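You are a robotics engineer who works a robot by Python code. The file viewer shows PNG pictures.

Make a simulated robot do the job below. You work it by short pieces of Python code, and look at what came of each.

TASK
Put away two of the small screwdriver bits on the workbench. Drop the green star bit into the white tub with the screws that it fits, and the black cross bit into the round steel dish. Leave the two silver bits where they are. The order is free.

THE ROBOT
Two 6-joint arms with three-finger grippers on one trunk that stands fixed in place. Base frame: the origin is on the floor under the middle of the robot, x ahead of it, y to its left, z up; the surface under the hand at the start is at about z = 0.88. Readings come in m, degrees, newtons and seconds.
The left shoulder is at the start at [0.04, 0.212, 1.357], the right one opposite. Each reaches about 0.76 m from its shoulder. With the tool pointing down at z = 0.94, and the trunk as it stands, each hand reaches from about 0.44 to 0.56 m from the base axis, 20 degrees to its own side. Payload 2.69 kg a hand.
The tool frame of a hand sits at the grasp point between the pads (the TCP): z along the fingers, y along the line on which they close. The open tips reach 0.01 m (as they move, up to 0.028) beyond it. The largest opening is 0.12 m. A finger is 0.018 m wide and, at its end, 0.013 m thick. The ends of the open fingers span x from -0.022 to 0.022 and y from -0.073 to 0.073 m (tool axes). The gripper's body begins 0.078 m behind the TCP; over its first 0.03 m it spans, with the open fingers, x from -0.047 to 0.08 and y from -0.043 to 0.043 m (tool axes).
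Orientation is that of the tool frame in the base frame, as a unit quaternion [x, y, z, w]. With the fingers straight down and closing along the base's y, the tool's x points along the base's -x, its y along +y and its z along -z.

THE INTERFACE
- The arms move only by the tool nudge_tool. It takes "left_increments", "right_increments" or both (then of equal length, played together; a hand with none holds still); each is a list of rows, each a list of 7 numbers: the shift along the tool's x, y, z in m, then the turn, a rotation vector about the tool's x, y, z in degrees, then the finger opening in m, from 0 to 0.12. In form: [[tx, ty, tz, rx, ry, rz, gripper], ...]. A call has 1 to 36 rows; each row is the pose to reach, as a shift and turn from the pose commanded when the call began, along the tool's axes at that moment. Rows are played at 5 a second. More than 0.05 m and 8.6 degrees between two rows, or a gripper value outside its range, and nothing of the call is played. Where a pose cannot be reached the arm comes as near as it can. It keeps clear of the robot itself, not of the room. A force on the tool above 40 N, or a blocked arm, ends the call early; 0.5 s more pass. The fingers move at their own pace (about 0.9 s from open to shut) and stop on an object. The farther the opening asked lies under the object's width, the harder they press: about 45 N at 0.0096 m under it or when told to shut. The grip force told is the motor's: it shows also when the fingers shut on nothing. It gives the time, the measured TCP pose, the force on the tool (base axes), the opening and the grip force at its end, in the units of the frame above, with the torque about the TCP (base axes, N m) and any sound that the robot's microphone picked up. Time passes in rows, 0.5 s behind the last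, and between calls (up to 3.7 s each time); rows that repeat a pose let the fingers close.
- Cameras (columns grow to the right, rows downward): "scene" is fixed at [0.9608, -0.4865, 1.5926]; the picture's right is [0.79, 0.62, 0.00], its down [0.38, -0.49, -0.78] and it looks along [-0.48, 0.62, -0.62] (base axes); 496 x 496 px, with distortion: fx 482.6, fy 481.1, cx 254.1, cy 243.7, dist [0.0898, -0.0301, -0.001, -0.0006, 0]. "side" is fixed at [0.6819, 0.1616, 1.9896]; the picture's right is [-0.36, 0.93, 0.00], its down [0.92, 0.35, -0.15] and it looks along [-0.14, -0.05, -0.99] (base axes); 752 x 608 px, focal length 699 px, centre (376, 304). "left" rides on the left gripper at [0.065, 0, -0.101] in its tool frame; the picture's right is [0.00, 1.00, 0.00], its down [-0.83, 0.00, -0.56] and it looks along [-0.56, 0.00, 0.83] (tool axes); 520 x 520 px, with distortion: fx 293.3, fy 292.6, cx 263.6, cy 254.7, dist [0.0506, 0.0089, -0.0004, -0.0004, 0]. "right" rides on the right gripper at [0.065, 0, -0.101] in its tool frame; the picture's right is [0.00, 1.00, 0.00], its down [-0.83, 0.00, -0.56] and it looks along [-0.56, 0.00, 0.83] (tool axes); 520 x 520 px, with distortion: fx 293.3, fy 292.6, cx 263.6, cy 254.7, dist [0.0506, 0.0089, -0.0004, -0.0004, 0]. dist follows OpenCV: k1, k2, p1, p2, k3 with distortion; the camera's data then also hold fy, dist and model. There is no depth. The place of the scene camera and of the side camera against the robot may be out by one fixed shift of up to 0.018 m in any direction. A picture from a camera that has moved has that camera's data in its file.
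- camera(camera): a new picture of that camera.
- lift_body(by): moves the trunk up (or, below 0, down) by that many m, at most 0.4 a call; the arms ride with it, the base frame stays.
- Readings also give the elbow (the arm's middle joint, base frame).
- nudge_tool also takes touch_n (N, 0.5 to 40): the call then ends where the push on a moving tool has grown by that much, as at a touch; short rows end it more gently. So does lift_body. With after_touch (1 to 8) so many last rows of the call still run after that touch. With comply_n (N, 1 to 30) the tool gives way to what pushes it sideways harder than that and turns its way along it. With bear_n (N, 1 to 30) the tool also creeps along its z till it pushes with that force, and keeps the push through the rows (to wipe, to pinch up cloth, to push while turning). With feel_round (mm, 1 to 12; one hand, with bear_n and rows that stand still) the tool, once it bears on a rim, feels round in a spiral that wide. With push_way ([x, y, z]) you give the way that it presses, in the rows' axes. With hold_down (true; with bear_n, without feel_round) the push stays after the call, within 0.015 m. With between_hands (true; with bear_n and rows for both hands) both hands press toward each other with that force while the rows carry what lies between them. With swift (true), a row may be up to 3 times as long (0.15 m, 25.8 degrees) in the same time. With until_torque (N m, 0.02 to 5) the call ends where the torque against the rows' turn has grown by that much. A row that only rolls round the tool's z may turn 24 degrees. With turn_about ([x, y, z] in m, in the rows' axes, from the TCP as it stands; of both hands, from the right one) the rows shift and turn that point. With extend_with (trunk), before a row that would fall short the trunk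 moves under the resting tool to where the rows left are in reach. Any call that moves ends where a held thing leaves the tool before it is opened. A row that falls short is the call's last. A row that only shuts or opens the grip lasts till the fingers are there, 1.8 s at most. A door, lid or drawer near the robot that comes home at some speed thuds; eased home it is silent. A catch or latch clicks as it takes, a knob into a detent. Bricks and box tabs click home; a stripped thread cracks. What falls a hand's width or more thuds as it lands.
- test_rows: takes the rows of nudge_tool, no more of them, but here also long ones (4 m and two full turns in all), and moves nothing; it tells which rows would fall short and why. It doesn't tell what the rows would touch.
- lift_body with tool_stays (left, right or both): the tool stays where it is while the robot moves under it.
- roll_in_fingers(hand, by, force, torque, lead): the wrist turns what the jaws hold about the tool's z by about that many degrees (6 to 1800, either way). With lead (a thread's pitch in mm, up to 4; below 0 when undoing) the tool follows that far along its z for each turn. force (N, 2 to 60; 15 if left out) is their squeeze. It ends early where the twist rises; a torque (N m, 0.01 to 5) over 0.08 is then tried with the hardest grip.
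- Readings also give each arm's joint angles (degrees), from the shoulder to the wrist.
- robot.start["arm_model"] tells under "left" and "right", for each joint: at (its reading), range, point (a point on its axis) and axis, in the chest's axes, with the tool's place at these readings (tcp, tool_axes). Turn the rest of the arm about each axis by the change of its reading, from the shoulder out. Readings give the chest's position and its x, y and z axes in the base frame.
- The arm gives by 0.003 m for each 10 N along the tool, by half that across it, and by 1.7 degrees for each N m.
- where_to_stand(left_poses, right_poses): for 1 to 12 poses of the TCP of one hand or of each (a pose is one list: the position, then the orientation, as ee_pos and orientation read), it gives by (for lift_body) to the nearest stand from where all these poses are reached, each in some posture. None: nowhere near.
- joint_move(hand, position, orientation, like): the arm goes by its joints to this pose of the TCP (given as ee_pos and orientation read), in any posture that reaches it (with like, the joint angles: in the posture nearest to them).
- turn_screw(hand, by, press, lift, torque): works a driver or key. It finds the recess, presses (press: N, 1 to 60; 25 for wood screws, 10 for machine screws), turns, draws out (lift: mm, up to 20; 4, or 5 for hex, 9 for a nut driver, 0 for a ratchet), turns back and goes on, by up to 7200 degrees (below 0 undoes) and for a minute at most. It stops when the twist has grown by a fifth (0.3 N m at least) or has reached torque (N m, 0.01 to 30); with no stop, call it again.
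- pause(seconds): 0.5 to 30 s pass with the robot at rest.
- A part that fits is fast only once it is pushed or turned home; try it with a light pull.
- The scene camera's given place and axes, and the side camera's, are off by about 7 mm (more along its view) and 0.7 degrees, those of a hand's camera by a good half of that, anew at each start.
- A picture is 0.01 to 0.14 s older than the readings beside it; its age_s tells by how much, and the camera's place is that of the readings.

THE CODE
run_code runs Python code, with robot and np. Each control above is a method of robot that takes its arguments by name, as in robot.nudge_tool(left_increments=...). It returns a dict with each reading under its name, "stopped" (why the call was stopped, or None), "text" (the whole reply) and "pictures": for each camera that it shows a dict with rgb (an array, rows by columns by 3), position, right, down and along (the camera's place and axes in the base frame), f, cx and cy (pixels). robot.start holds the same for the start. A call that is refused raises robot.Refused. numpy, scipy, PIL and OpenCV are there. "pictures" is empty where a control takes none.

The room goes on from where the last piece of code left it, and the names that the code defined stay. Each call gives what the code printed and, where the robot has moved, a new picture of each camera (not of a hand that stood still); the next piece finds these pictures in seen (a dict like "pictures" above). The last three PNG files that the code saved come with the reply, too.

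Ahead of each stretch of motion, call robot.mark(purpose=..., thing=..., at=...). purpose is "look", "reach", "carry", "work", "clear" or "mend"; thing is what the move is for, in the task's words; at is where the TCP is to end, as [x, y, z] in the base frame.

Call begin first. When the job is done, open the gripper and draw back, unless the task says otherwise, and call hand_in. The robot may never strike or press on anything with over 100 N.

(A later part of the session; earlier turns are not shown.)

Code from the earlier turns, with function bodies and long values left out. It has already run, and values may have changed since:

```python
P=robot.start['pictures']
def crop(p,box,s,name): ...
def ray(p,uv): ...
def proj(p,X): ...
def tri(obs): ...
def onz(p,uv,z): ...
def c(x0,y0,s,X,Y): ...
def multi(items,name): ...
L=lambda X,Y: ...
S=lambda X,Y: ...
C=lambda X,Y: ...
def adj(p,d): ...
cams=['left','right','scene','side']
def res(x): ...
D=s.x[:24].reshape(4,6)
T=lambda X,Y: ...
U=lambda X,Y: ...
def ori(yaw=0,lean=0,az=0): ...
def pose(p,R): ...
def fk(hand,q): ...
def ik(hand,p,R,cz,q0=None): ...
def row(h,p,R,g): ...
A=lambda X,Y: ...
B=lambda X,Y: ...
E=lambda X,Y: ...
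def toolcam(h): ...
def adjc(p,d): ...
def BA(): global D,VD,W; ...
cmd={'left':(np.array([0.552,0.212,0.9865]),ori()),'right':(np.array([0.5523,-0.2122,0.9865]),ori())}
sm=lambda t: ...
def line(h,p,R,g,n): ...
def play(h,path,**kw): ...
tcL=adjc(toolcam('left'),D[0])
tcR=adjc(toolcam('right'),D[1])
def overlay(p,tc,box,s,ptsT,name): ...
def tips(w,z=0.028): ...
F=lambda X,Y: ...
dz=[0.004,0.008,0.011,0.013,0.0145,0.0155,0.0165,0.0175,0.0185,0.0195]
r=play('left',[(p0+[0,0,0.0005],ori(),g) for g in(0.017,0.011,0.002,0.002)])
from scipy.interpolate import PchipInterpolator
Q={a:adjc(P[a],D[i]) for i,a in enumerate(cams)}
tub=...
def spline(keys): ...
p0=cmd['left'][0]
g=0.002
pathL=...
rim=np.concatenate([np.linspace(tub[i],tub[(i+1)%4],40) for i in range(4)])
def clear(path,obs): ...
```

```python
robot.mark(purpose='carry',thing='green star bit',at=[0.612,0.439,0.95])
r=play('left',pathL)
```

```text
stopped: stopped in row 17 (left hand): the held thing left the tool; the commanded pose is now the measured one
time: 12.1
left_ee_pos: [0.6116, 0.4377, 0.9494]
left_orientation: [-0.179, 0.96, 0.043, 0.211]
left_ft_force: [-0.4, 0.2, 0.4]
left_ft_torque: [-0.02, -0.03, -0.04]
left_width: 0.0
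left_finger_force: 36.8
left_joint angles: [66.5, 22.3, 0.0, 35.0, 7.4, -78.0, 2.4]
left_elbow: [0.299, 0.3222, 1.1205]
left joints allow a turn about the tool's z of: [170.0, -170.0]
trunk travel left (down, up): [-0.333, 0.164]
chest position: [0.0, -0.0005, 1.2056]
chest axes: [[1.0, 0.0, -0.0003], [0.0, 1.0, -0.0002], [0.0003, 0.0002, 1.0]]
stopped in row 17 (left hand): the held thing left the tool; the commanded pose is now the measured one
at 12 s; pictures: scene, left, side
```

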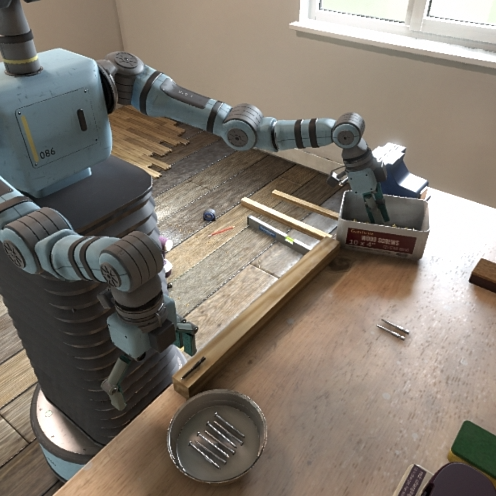

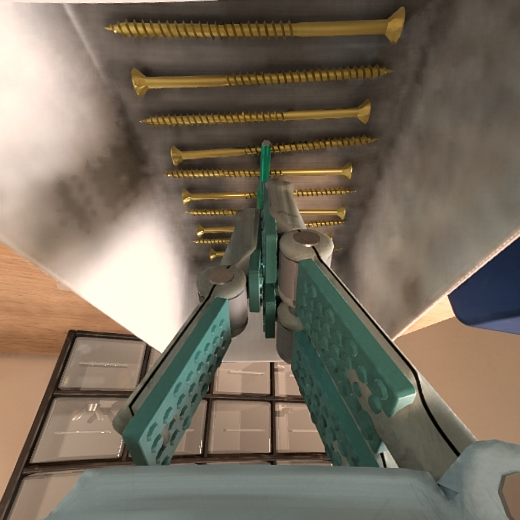

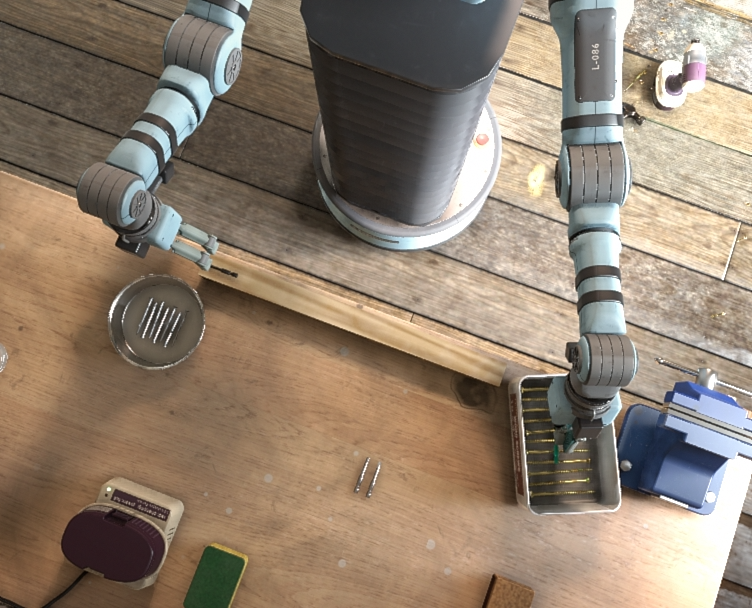

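```python
P3=dict(seen)
overlay(P3['left'],tcL,(200,125,330,285),7,tips(0.0)+tips(0.0,0.025),'a.png')
crop(P3['side'],(490,350,650,530),5,'b.png')
print(proj(tcL,np.array([[0.009,0,z] for z in(0.028,0.027,0.026,0.025)])))
```

```text
[[263.17605362 206.36831675]
 [263.15423308 207.2762067 ]
 [263.13213375 208.19553316]
 [263.1097502  209.12651646]]
at 12 s; pictures: a.png, b.png
```

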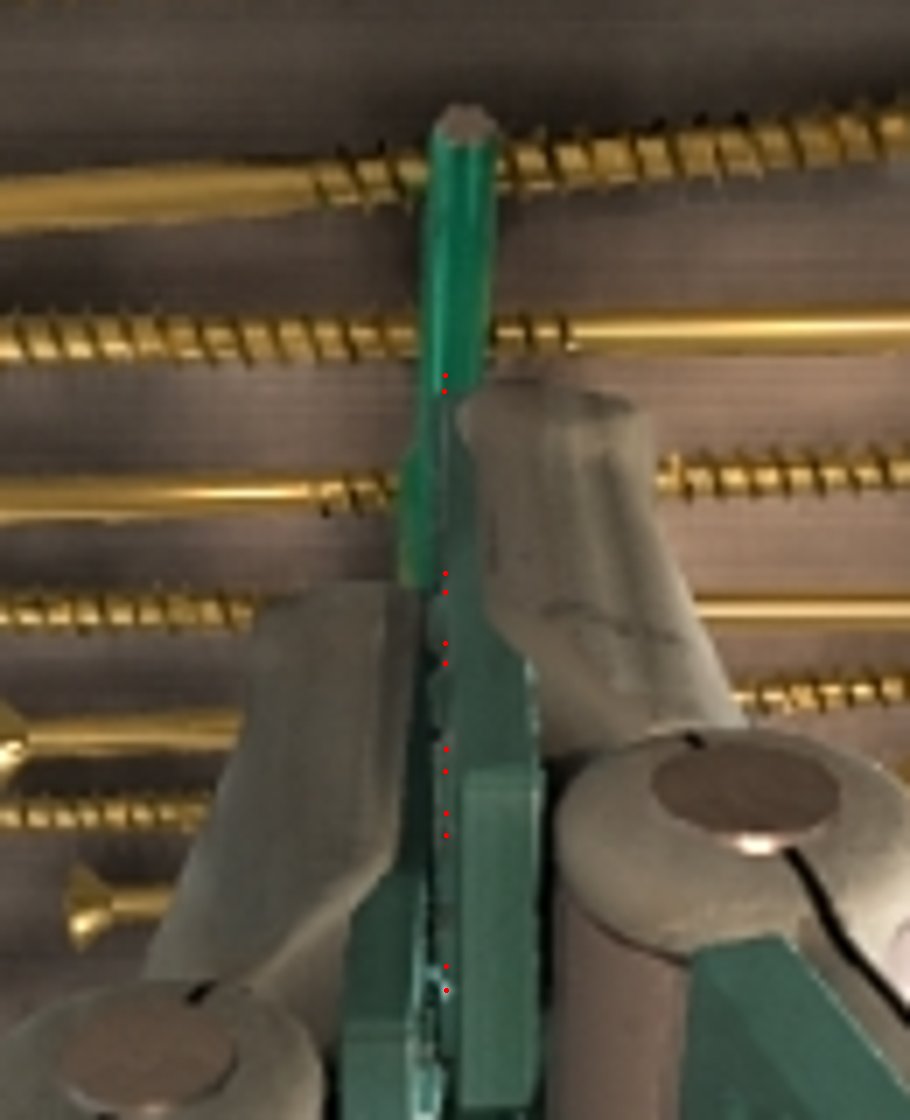

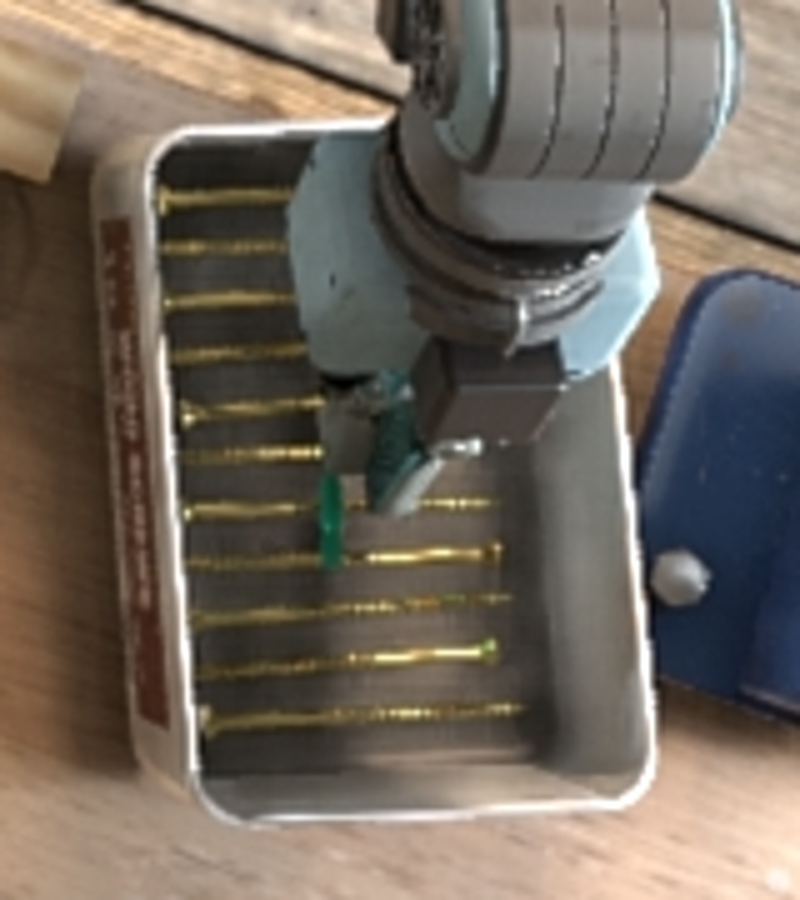

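```python
robot.mark(purpose='clear',thing='green star bit',at=[0.575,0.42,1.06])
pth=line('left',[0.575,0.42,1.06],ori(21,25,22),0.04,7)
pth=[(p,R,0.04 if i<4 else 0.08) for i,(p,R,g) in enumerate(pth)]
print(clear(pth,rim),robot.test_rows(left_increments=[row('left',*w) for w in pth])['text'])
r=play('left',pth)
p0=cmd['right'][0]
pth=spline([(0,*p0,0,0,0,0.12),(2,0.5527,-0.205,0.9865,9,0,0,0.10),(7,0.556,-0.165,0.985,48,0,0,0.04),(11,0.5585,-0.134,0.977,79,0,0,0.017),(14,0.559,-0.126,0.963,90.5,0,0,0.017)])
pth=[(p,R,max(0.017,0.12-0.013*(i+1))) for i,(p,R,g) in enumerate(pth)]
print(max(np.degrees((a[1].inv()*b[1]).magnitude()) for a,b in zip(pth,pth[1:])))
t=robot.test_rows(right_increments=[row('right',*w) for w in pth])['text'];print(t)
if r['stopped'] is None and t.startswith('every'):
    robot.mark(purpose='reach',thing='black cross bit',at=[0.5595,-0.126,0.946])
    r=play('right',pth)
    overlay(robot.camera(camera='right')['pictures']['right'],tcR,(200,110,330,270),7,tips(r['right_width'],0.0272),'a.png')
```

```text
[0.012, 0.012, 0.012, 0.017, 0.033, 0.049, 0.055] every row is in reach
stopped: None
time: 13.9
left_ee_pos: [0.5752, 0.4209, 1.0596]
left_orientation: [-0.179, 0.959, 0.044, 0.214]
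left_ft_force: [0.4, 0.3, 0.4]
left_ft_torque: [0.02, -0.02, -0.02]
left_width: 0.08
left_finger_force: 0.0
left_joint angles: [66.4, 24.0, 0.0, 63.3, 8.9, -105.8, 5.4]
left_elbow: [0.2973, 0.3338, 1.1226]
left joints allow a turn about the tool's z of: [170.0, -160.0]
trunk travel left (down, up): [-0.333, 0.164]
chest position: [0.0, -0.0007, 1.2056]
chest axes: [[1.0, 0.0, -0.0002], [0.0, 1.0, 0.0], [0.0002, 0.0, 1.0]]
8.592808798999608
every row is in reach
stopped: None
time: 17.2
right_ee_pos: [0.5591, -0.1254, 0.9604]
right_orientation: [0.711, -0.703, 0.0, 0.002]
right_ft_force: [-0.8, -0.2, 0.7]
right_ft_torque: [-0.01, 0.01, -0.01]
right_width: 0.0168
right_finger_force: 0.0
right_joint angles: [72.9, -9.9, 0.0, 31.7, -3.2, -104.9, -82.0]
right_elbow: [0.3254, -0.1623, 1.1485]
right joints allow a turn about the tool's z of: [250.0, -90.0]
trunk travel left (down, up): [-0.333, 0.164]
chest position: [0.0, -0.0005, 1.2056]
chest axes: [[1.0, 0.0, -0.0003], [0.0, 1.0, -0.0002], [0.0003, 0.0002, 1.0]]
at 17 s; pictures: scene, right, left, side, a.png
```

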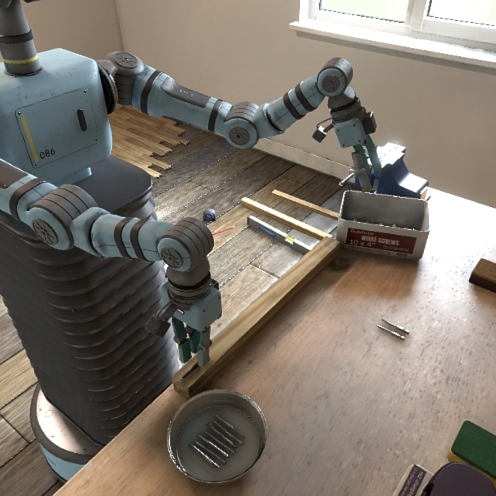

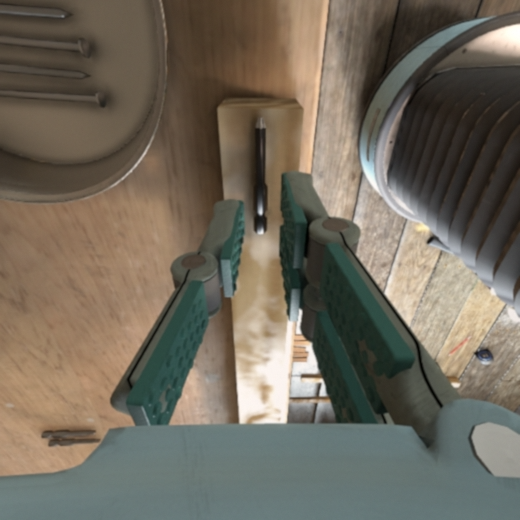

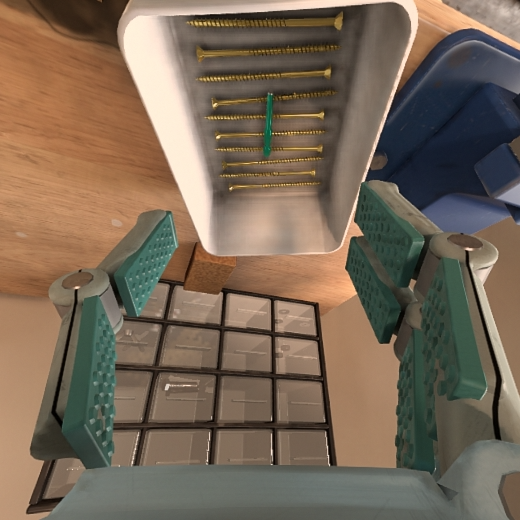

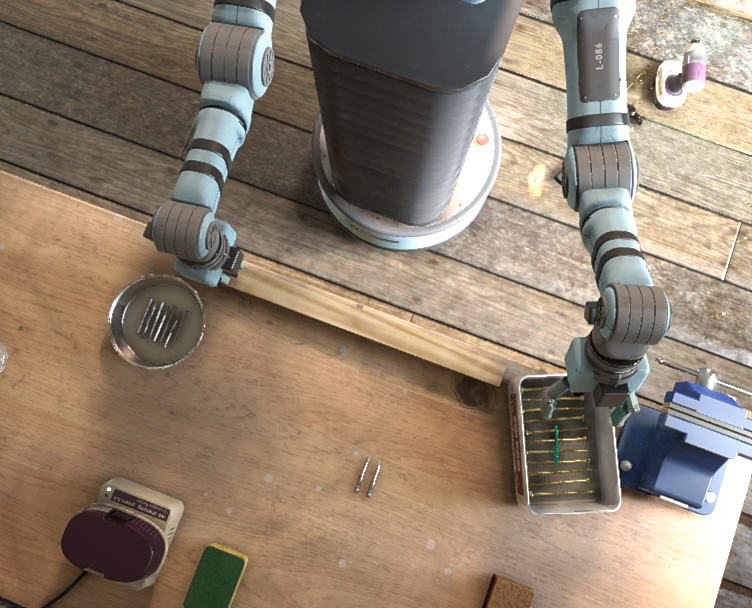

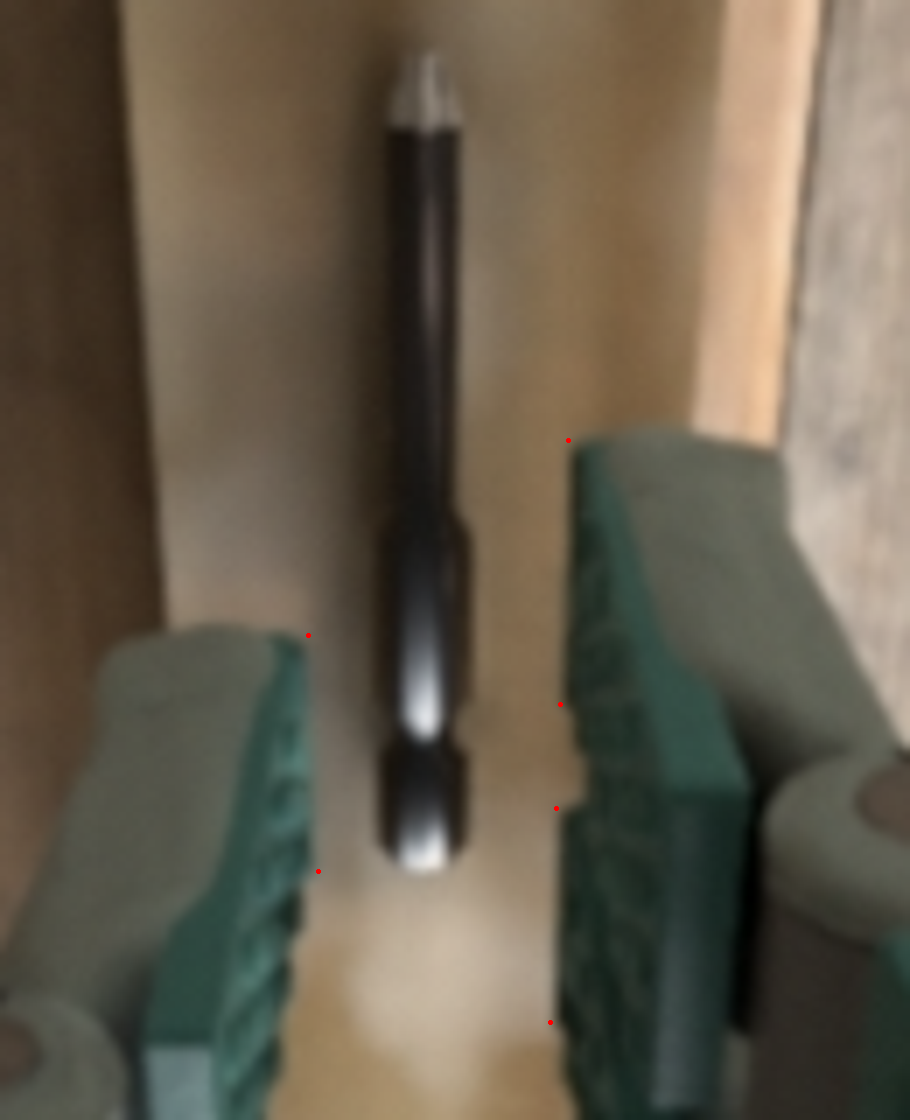

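```python
P4=dict(seen);G=lambda X,Y:c(200,110,7,X,Y)
bt=[onz(tcR,G(*u),0.0395) for u in[(426,50),(425,522),(422,858)]];print(bt)
p0,Rg=cmd['right'];off=Rg.apply([0,(bt[1][1]+bt[2][1])/2,0]);print(off)
assert np.linalg.norm(off)<0.002
dz=[0.004,0.008,0.0105,0.012,0.013,0.014,0.015,0.016,0.017,0.018,0.019]
r=play('right',[(p0+off+[0,0,-d],Rg,0.017) for d in dz],touch_n=2.5)
overlay(robot.camera(camera='right')['pictures']['right'],tcR,(200,110,330,270),7,tips(r['right_width'],0.0272),'a.png')
```

```text
[array([ 0.0421, -0.0004,  0.0395]), array([ 0.0121, -0.0007,  0.0395]), array([-0.0149, -0.0012,  0.0395])]
[9.49963827e-04 8.29020872e-06 0.00000000e+00]
stopped: stopped in row 10 (right hand): the force on the tool changed by as much as was asked; the commanded pose now lies on the row's line, as far along as the tool got
time: 19.7
right_ee_pos: [0.5606, -0.1246, 0.9464]
right_orientation: [0.71, -0.704, 0.0, 0.002]
right_ft_force: [0.1, 0.0, 0.2]
right_ft_torque: [0.0, 0.04, -0.02]
right_width: 0.0168
right_finger_force: 0.2
right_joint angles: [72.8, -9.7, 0.0, 28.3, -3.1, -101.4, -81.8]
right_elbow: [0.3255, -0.1626, 1.1475]
right joints allow a turn about the tool's z of: [250.0, -90.0]
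trunk travel left (down, up): [-0.333, 0.164]
chest position: [-0.0001, -0.0005, 1.2056]
chest axes: [[1.0, 0.0, -0.0002], [0.0, 1.0, -0.0001], [0.0002, 0.0001, 1.0]]
stopped in row 10 (right hand): the force on the tool changed by as much as was asked; the commanded pose now lies on the row's line, as far along as the tool got
at 20 s; pictures: scene, right, side, a.png
```

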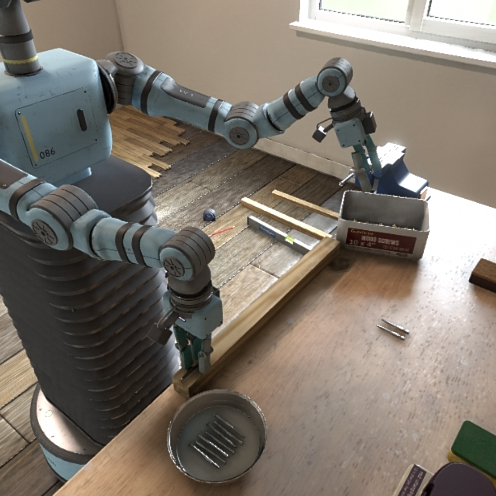

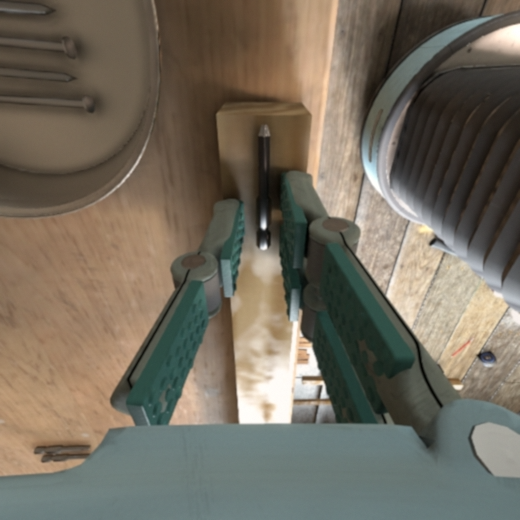

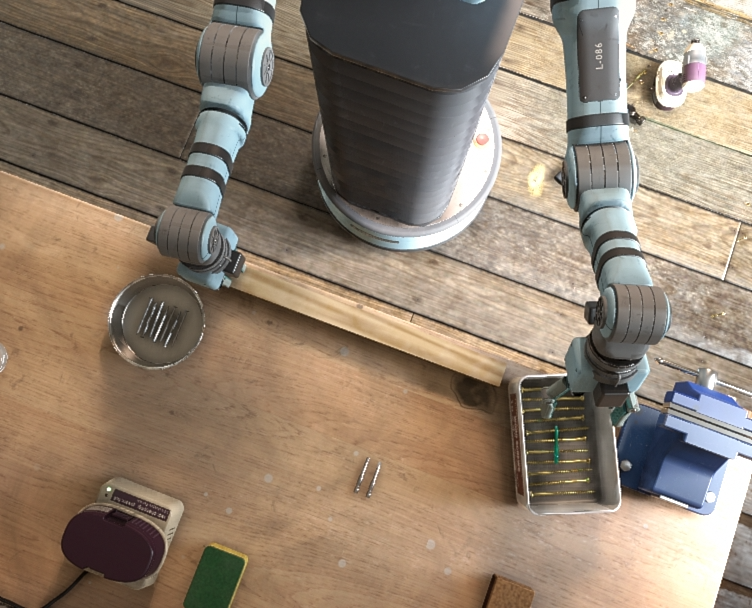

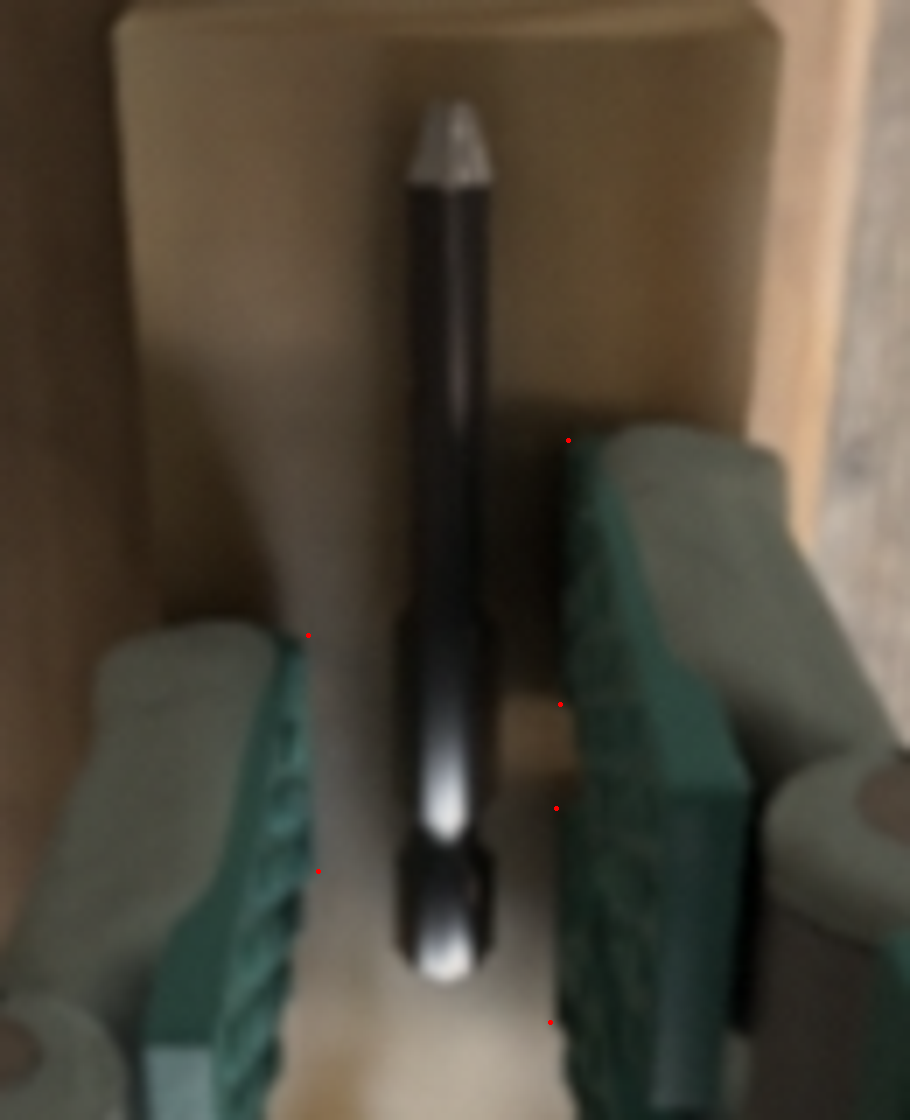

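```python
p0=cmd['right'][0].copy();cmd['right']=(p0,Rg)
r=play('right',[(p0+[-0.0004,0,-d],Rg,g) for d,g in[(0.0009,0.012),(0.0015,0.0085),(0.0015,0.0035),(0.0015,0.0035)]])
overlay(robot.camera(camera='right')['pictures']['right'],tcR,(200,110,330,270),7,tips(r['right_width'],0.0262),'a.png')
```

```text
stopped: None
time: 21.1
right_ee_pos: [0.561, -0.1254, 0.9449]
right_orientation: [0.71, -0.704, 0.0, 0.002]
right_ft_force: [-0.5, 0.0, -0.1]
right_mean force: [-0.44, -0.35, 0.75]
right_ft_torque: [0.03, 0.02, 0.01]
right_width: 0.0073
right_finger_force: 23.4
right_joint angles: [72.6, -9.7, 0.0, 28.5, -3.1, -101.5, -81.9]
right_elbow: [0.325, -0.1628, 1.1454]
right joints allow a turn about the tool's z of: [250.0, -90.0]
trunk travel left (down, up): [-0.333, 0.164]
chest position: [-0.0001, -0.0005, 1.2056]
chest axes: [[1.0, 0.0, -0.0002], [0.0, 1.0, -0.0001], [0.0002, 0.0001, 1.0]]
at 21 s; pictures: scene, right, side, a.png
```

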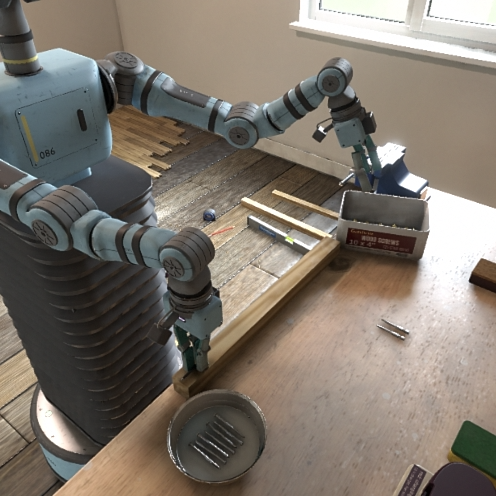

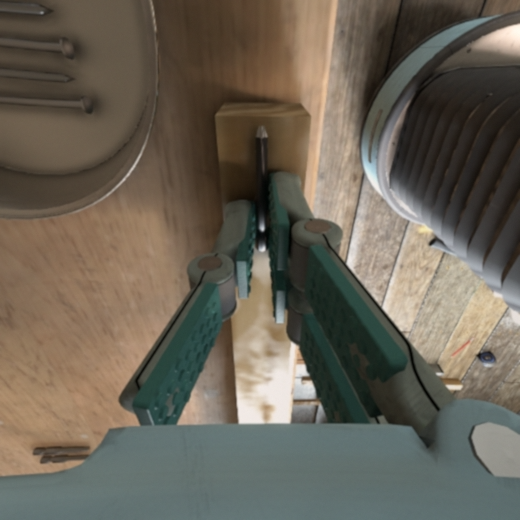

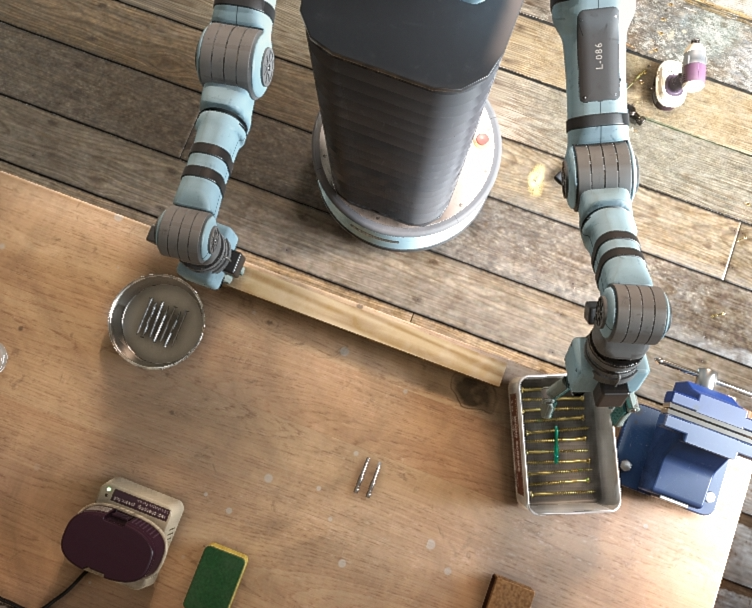

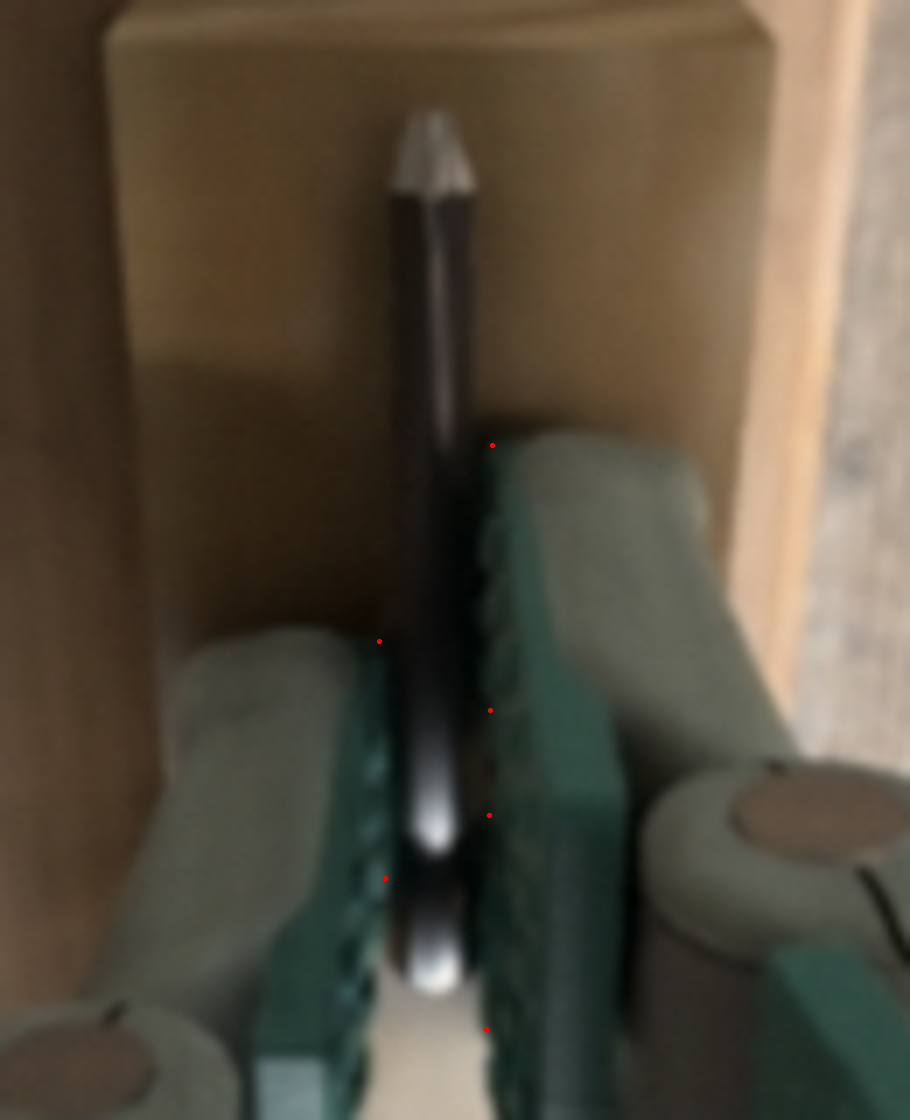

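```python
p0=cmd['right'][0];g=0.0035
pathR=spline([(0,*p0,90.5,0,0,g),(1,p0[0],p0[1],p0[2]+0.005,90.5,0,0,g),(3,0.566,-0.129,0.971,90.5,2,0,g),(6,0.61,-0.16,0.982,90,14,0,g),(9,0.648,-0.185,0.968,90,24,0,g),(11,0.654,-0.188,0.949,90,26,0,g),(12,0.654,-0.188,0.945,90,26,0,g)])
a=np.linspace(0,2*np.pi,120);drim=np.c_[0.668+0.072*np.cos(a),-0.2+0.072*np.sin(a),np.full(120,0.93)]
cl=clear(pathR,drim);t=robot.test_rows(right_increments=[row('right',*w) for w in pathR])['text'];print(cl,t)
assert min(cl)>0.008 and t.startswith('every')
robot.mark(purpose='carry',thing='black cross bit',at=[0.654,-0.188,0.945])
r=play('right',pathR)
```

```text
[0.015, 0.013, 0.016, 0.02, 0.022, 0.019, 0.014, 0.012, 0.02, 0.021, 0.02, 0.018] every row is in reach
stopped: None
time: 23.8
right_ee_pos: [0.6543, -0.1893, 0.9433]
right_orientation: [0.691, -0.688, 0.156, -0.159]
right_ft_force: [-0.2, -0.1, -0.1]
right_ft_torque: [0.0, -0.01, 0.03]
right_width: 0.0073
right_finger_force: 23.6
right_joint angles: [66.4, -2.5, 0.0, 37.0, -1.7, -77.6, -88.1]
right_elbow: [0.3193, -0.2002, 1.1151]
right joints allow a turn about the tool's z of: [260.0, -80.0]
trunk travel left (down, up): [-0.333, 0.164]
chest position: [0.0, -0.0006, 1.2056]
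chest axes: [[1.0, 0.0, -0.0003], [0.0, 1.0, -0.0001], [0.0003, 0.0001, 1.0]]
at 24 s; pictures: scene, right, side
```

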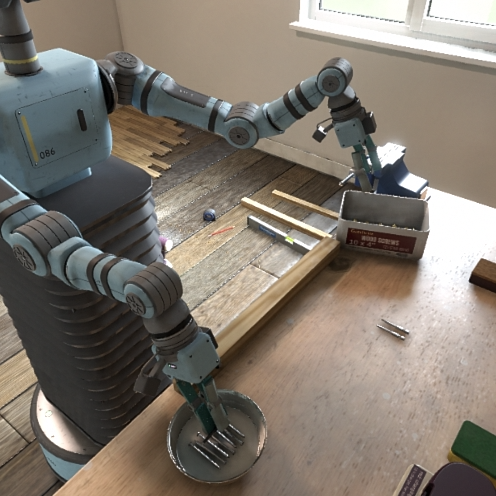

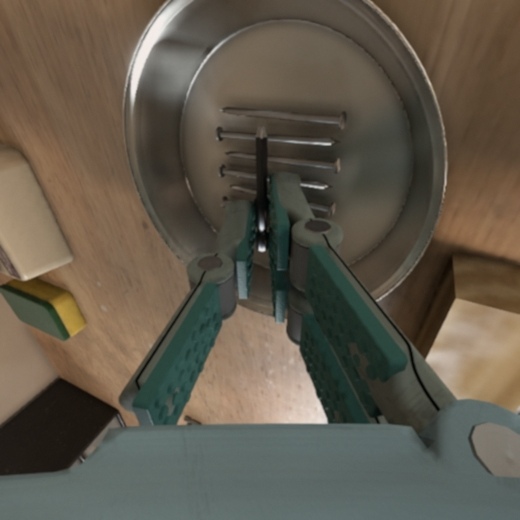

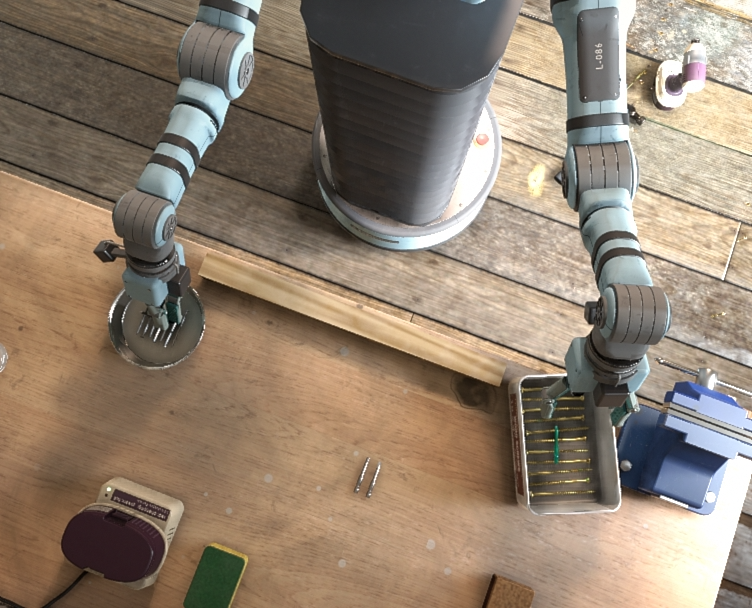

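```python
robot.mark(purpose='clear',thing='black cross bit',at=[0.61,-0.19,1.06])
p0,Rc=cmd['right']
up_=line('right',[0.61,-0.19,1.06],Rc,0.02,7)
pth=[(p0,Rc,0.02),(p0+[0,0,0.001],Rc,0.02)]+[(p,R,0.02 if i<3 else 0.08) for i,(p,R,g) in enumerate(up_)]
t=robot.test_rows(right_increments=[row('right',*w) for w in pth])['text'];print(t)
assert t.startswith('every')
r=play('right',pth)
Z={k:robot.camera(camera=k)['pictures'][k] for k in cams}
multi([(P['scene'],(150,330,290,490),5),(Z['scene'],(150,330,290,490),5)],'a.png')
multi([(P['side'],(330,350,650,530),2),(Z['side'],(330,350,650,530),2)],'b.png')
```

```text
every row is in reach
stopped: None
time: 26.3
right_ee_pos: [0.6104, -0.1911, 1.0599]
right_orientation: [0.69, -0.688, 0.159, -0.16]
right_ft_force: [0.1, -0.3, -0.2]
right_ft_torque: [0.0, 0.02, 0.05]
right_width: 0.0792
right_finger_force: 0.2
right_joint angles: [66.6, -2.8, 0.0, 66.5, -2.1, -107.0, -88.9]
right_elbow: [0.3213, -0.1984, 1.1138]
right joints allow a turn about the tool's z of: [260.0, -80.0]
trunk travel left (down, up): [-0.333, 0.164]
chest position: [-0.0001, -0.0006, 1.2056]
chest axes: [[1.0, 0.0, -0.0002], [0.0, 1.0, -0.0001], [0.0002, 0.0001, 1.0]]
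at 26 s; pictures: scene, right, side, a.png, b.png
```

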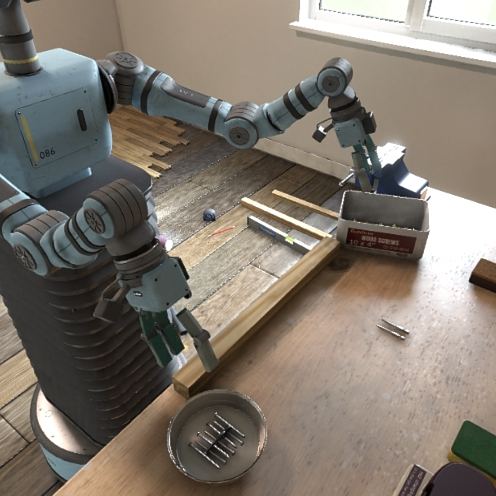

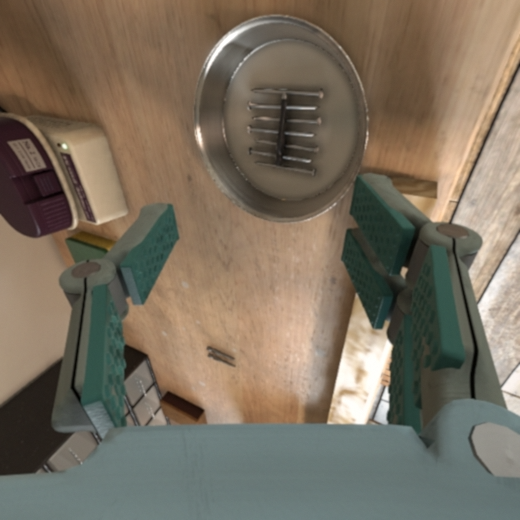

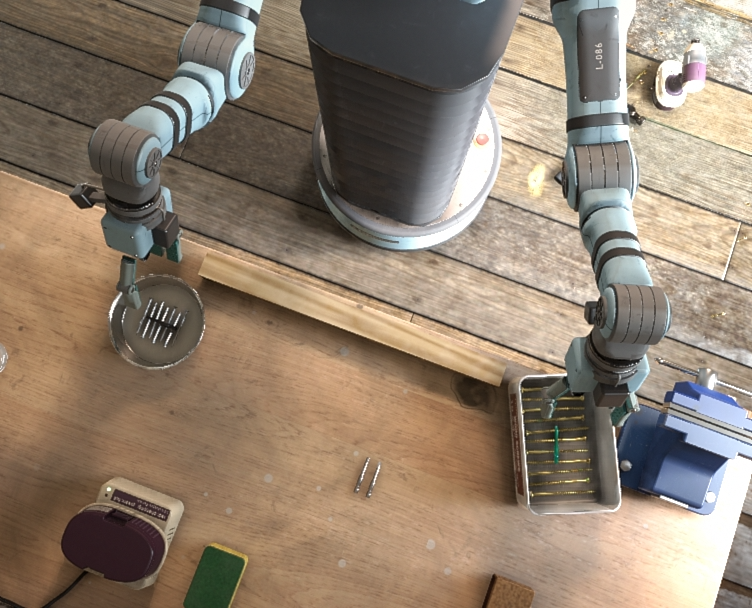

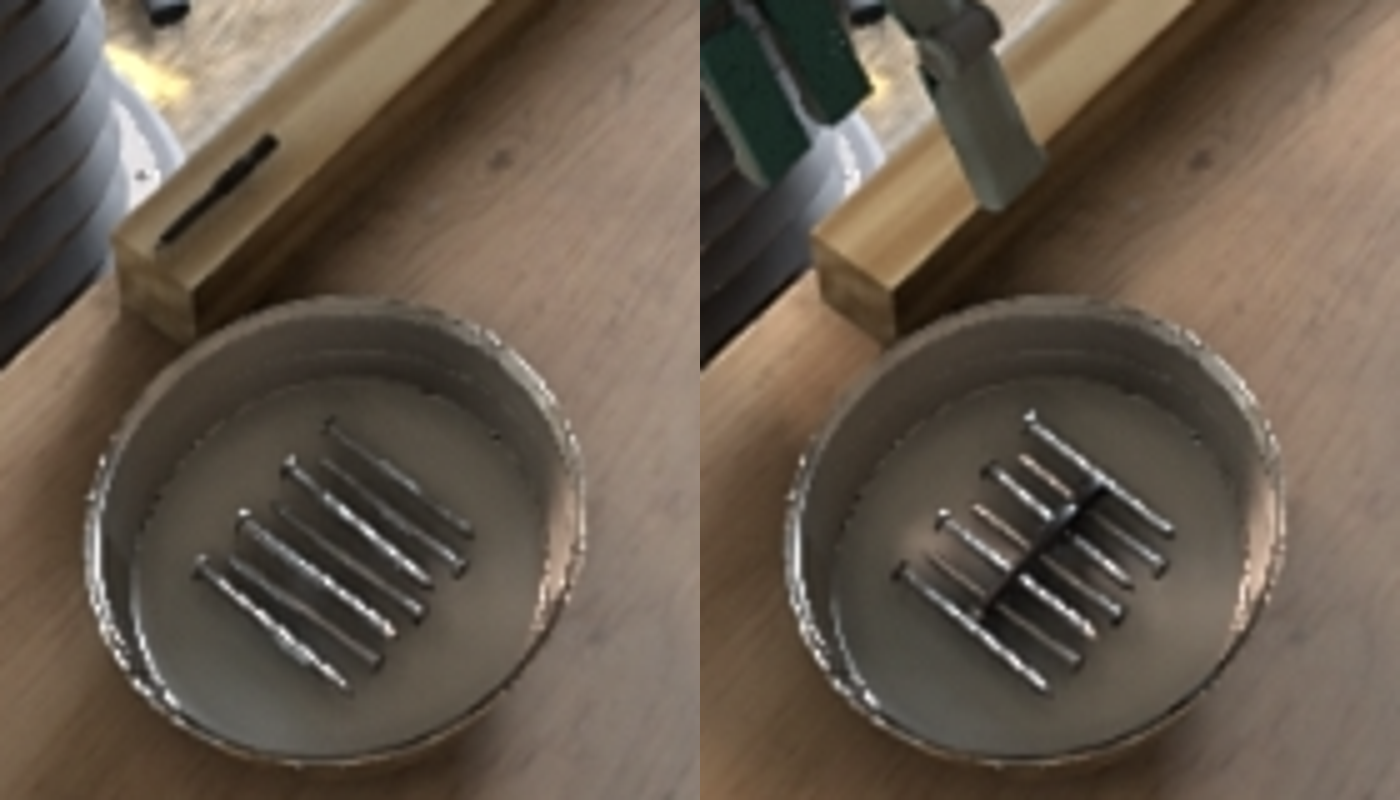

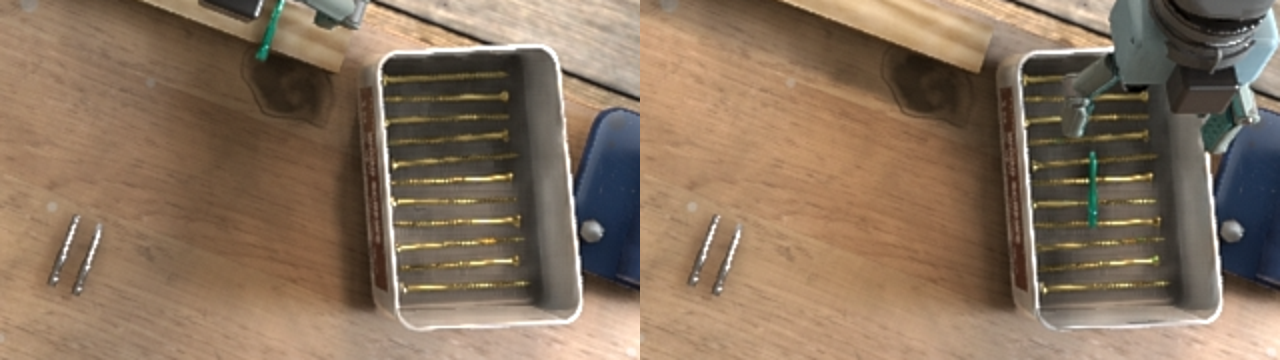

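Request:
hand_in()

```text
Handed in.
```

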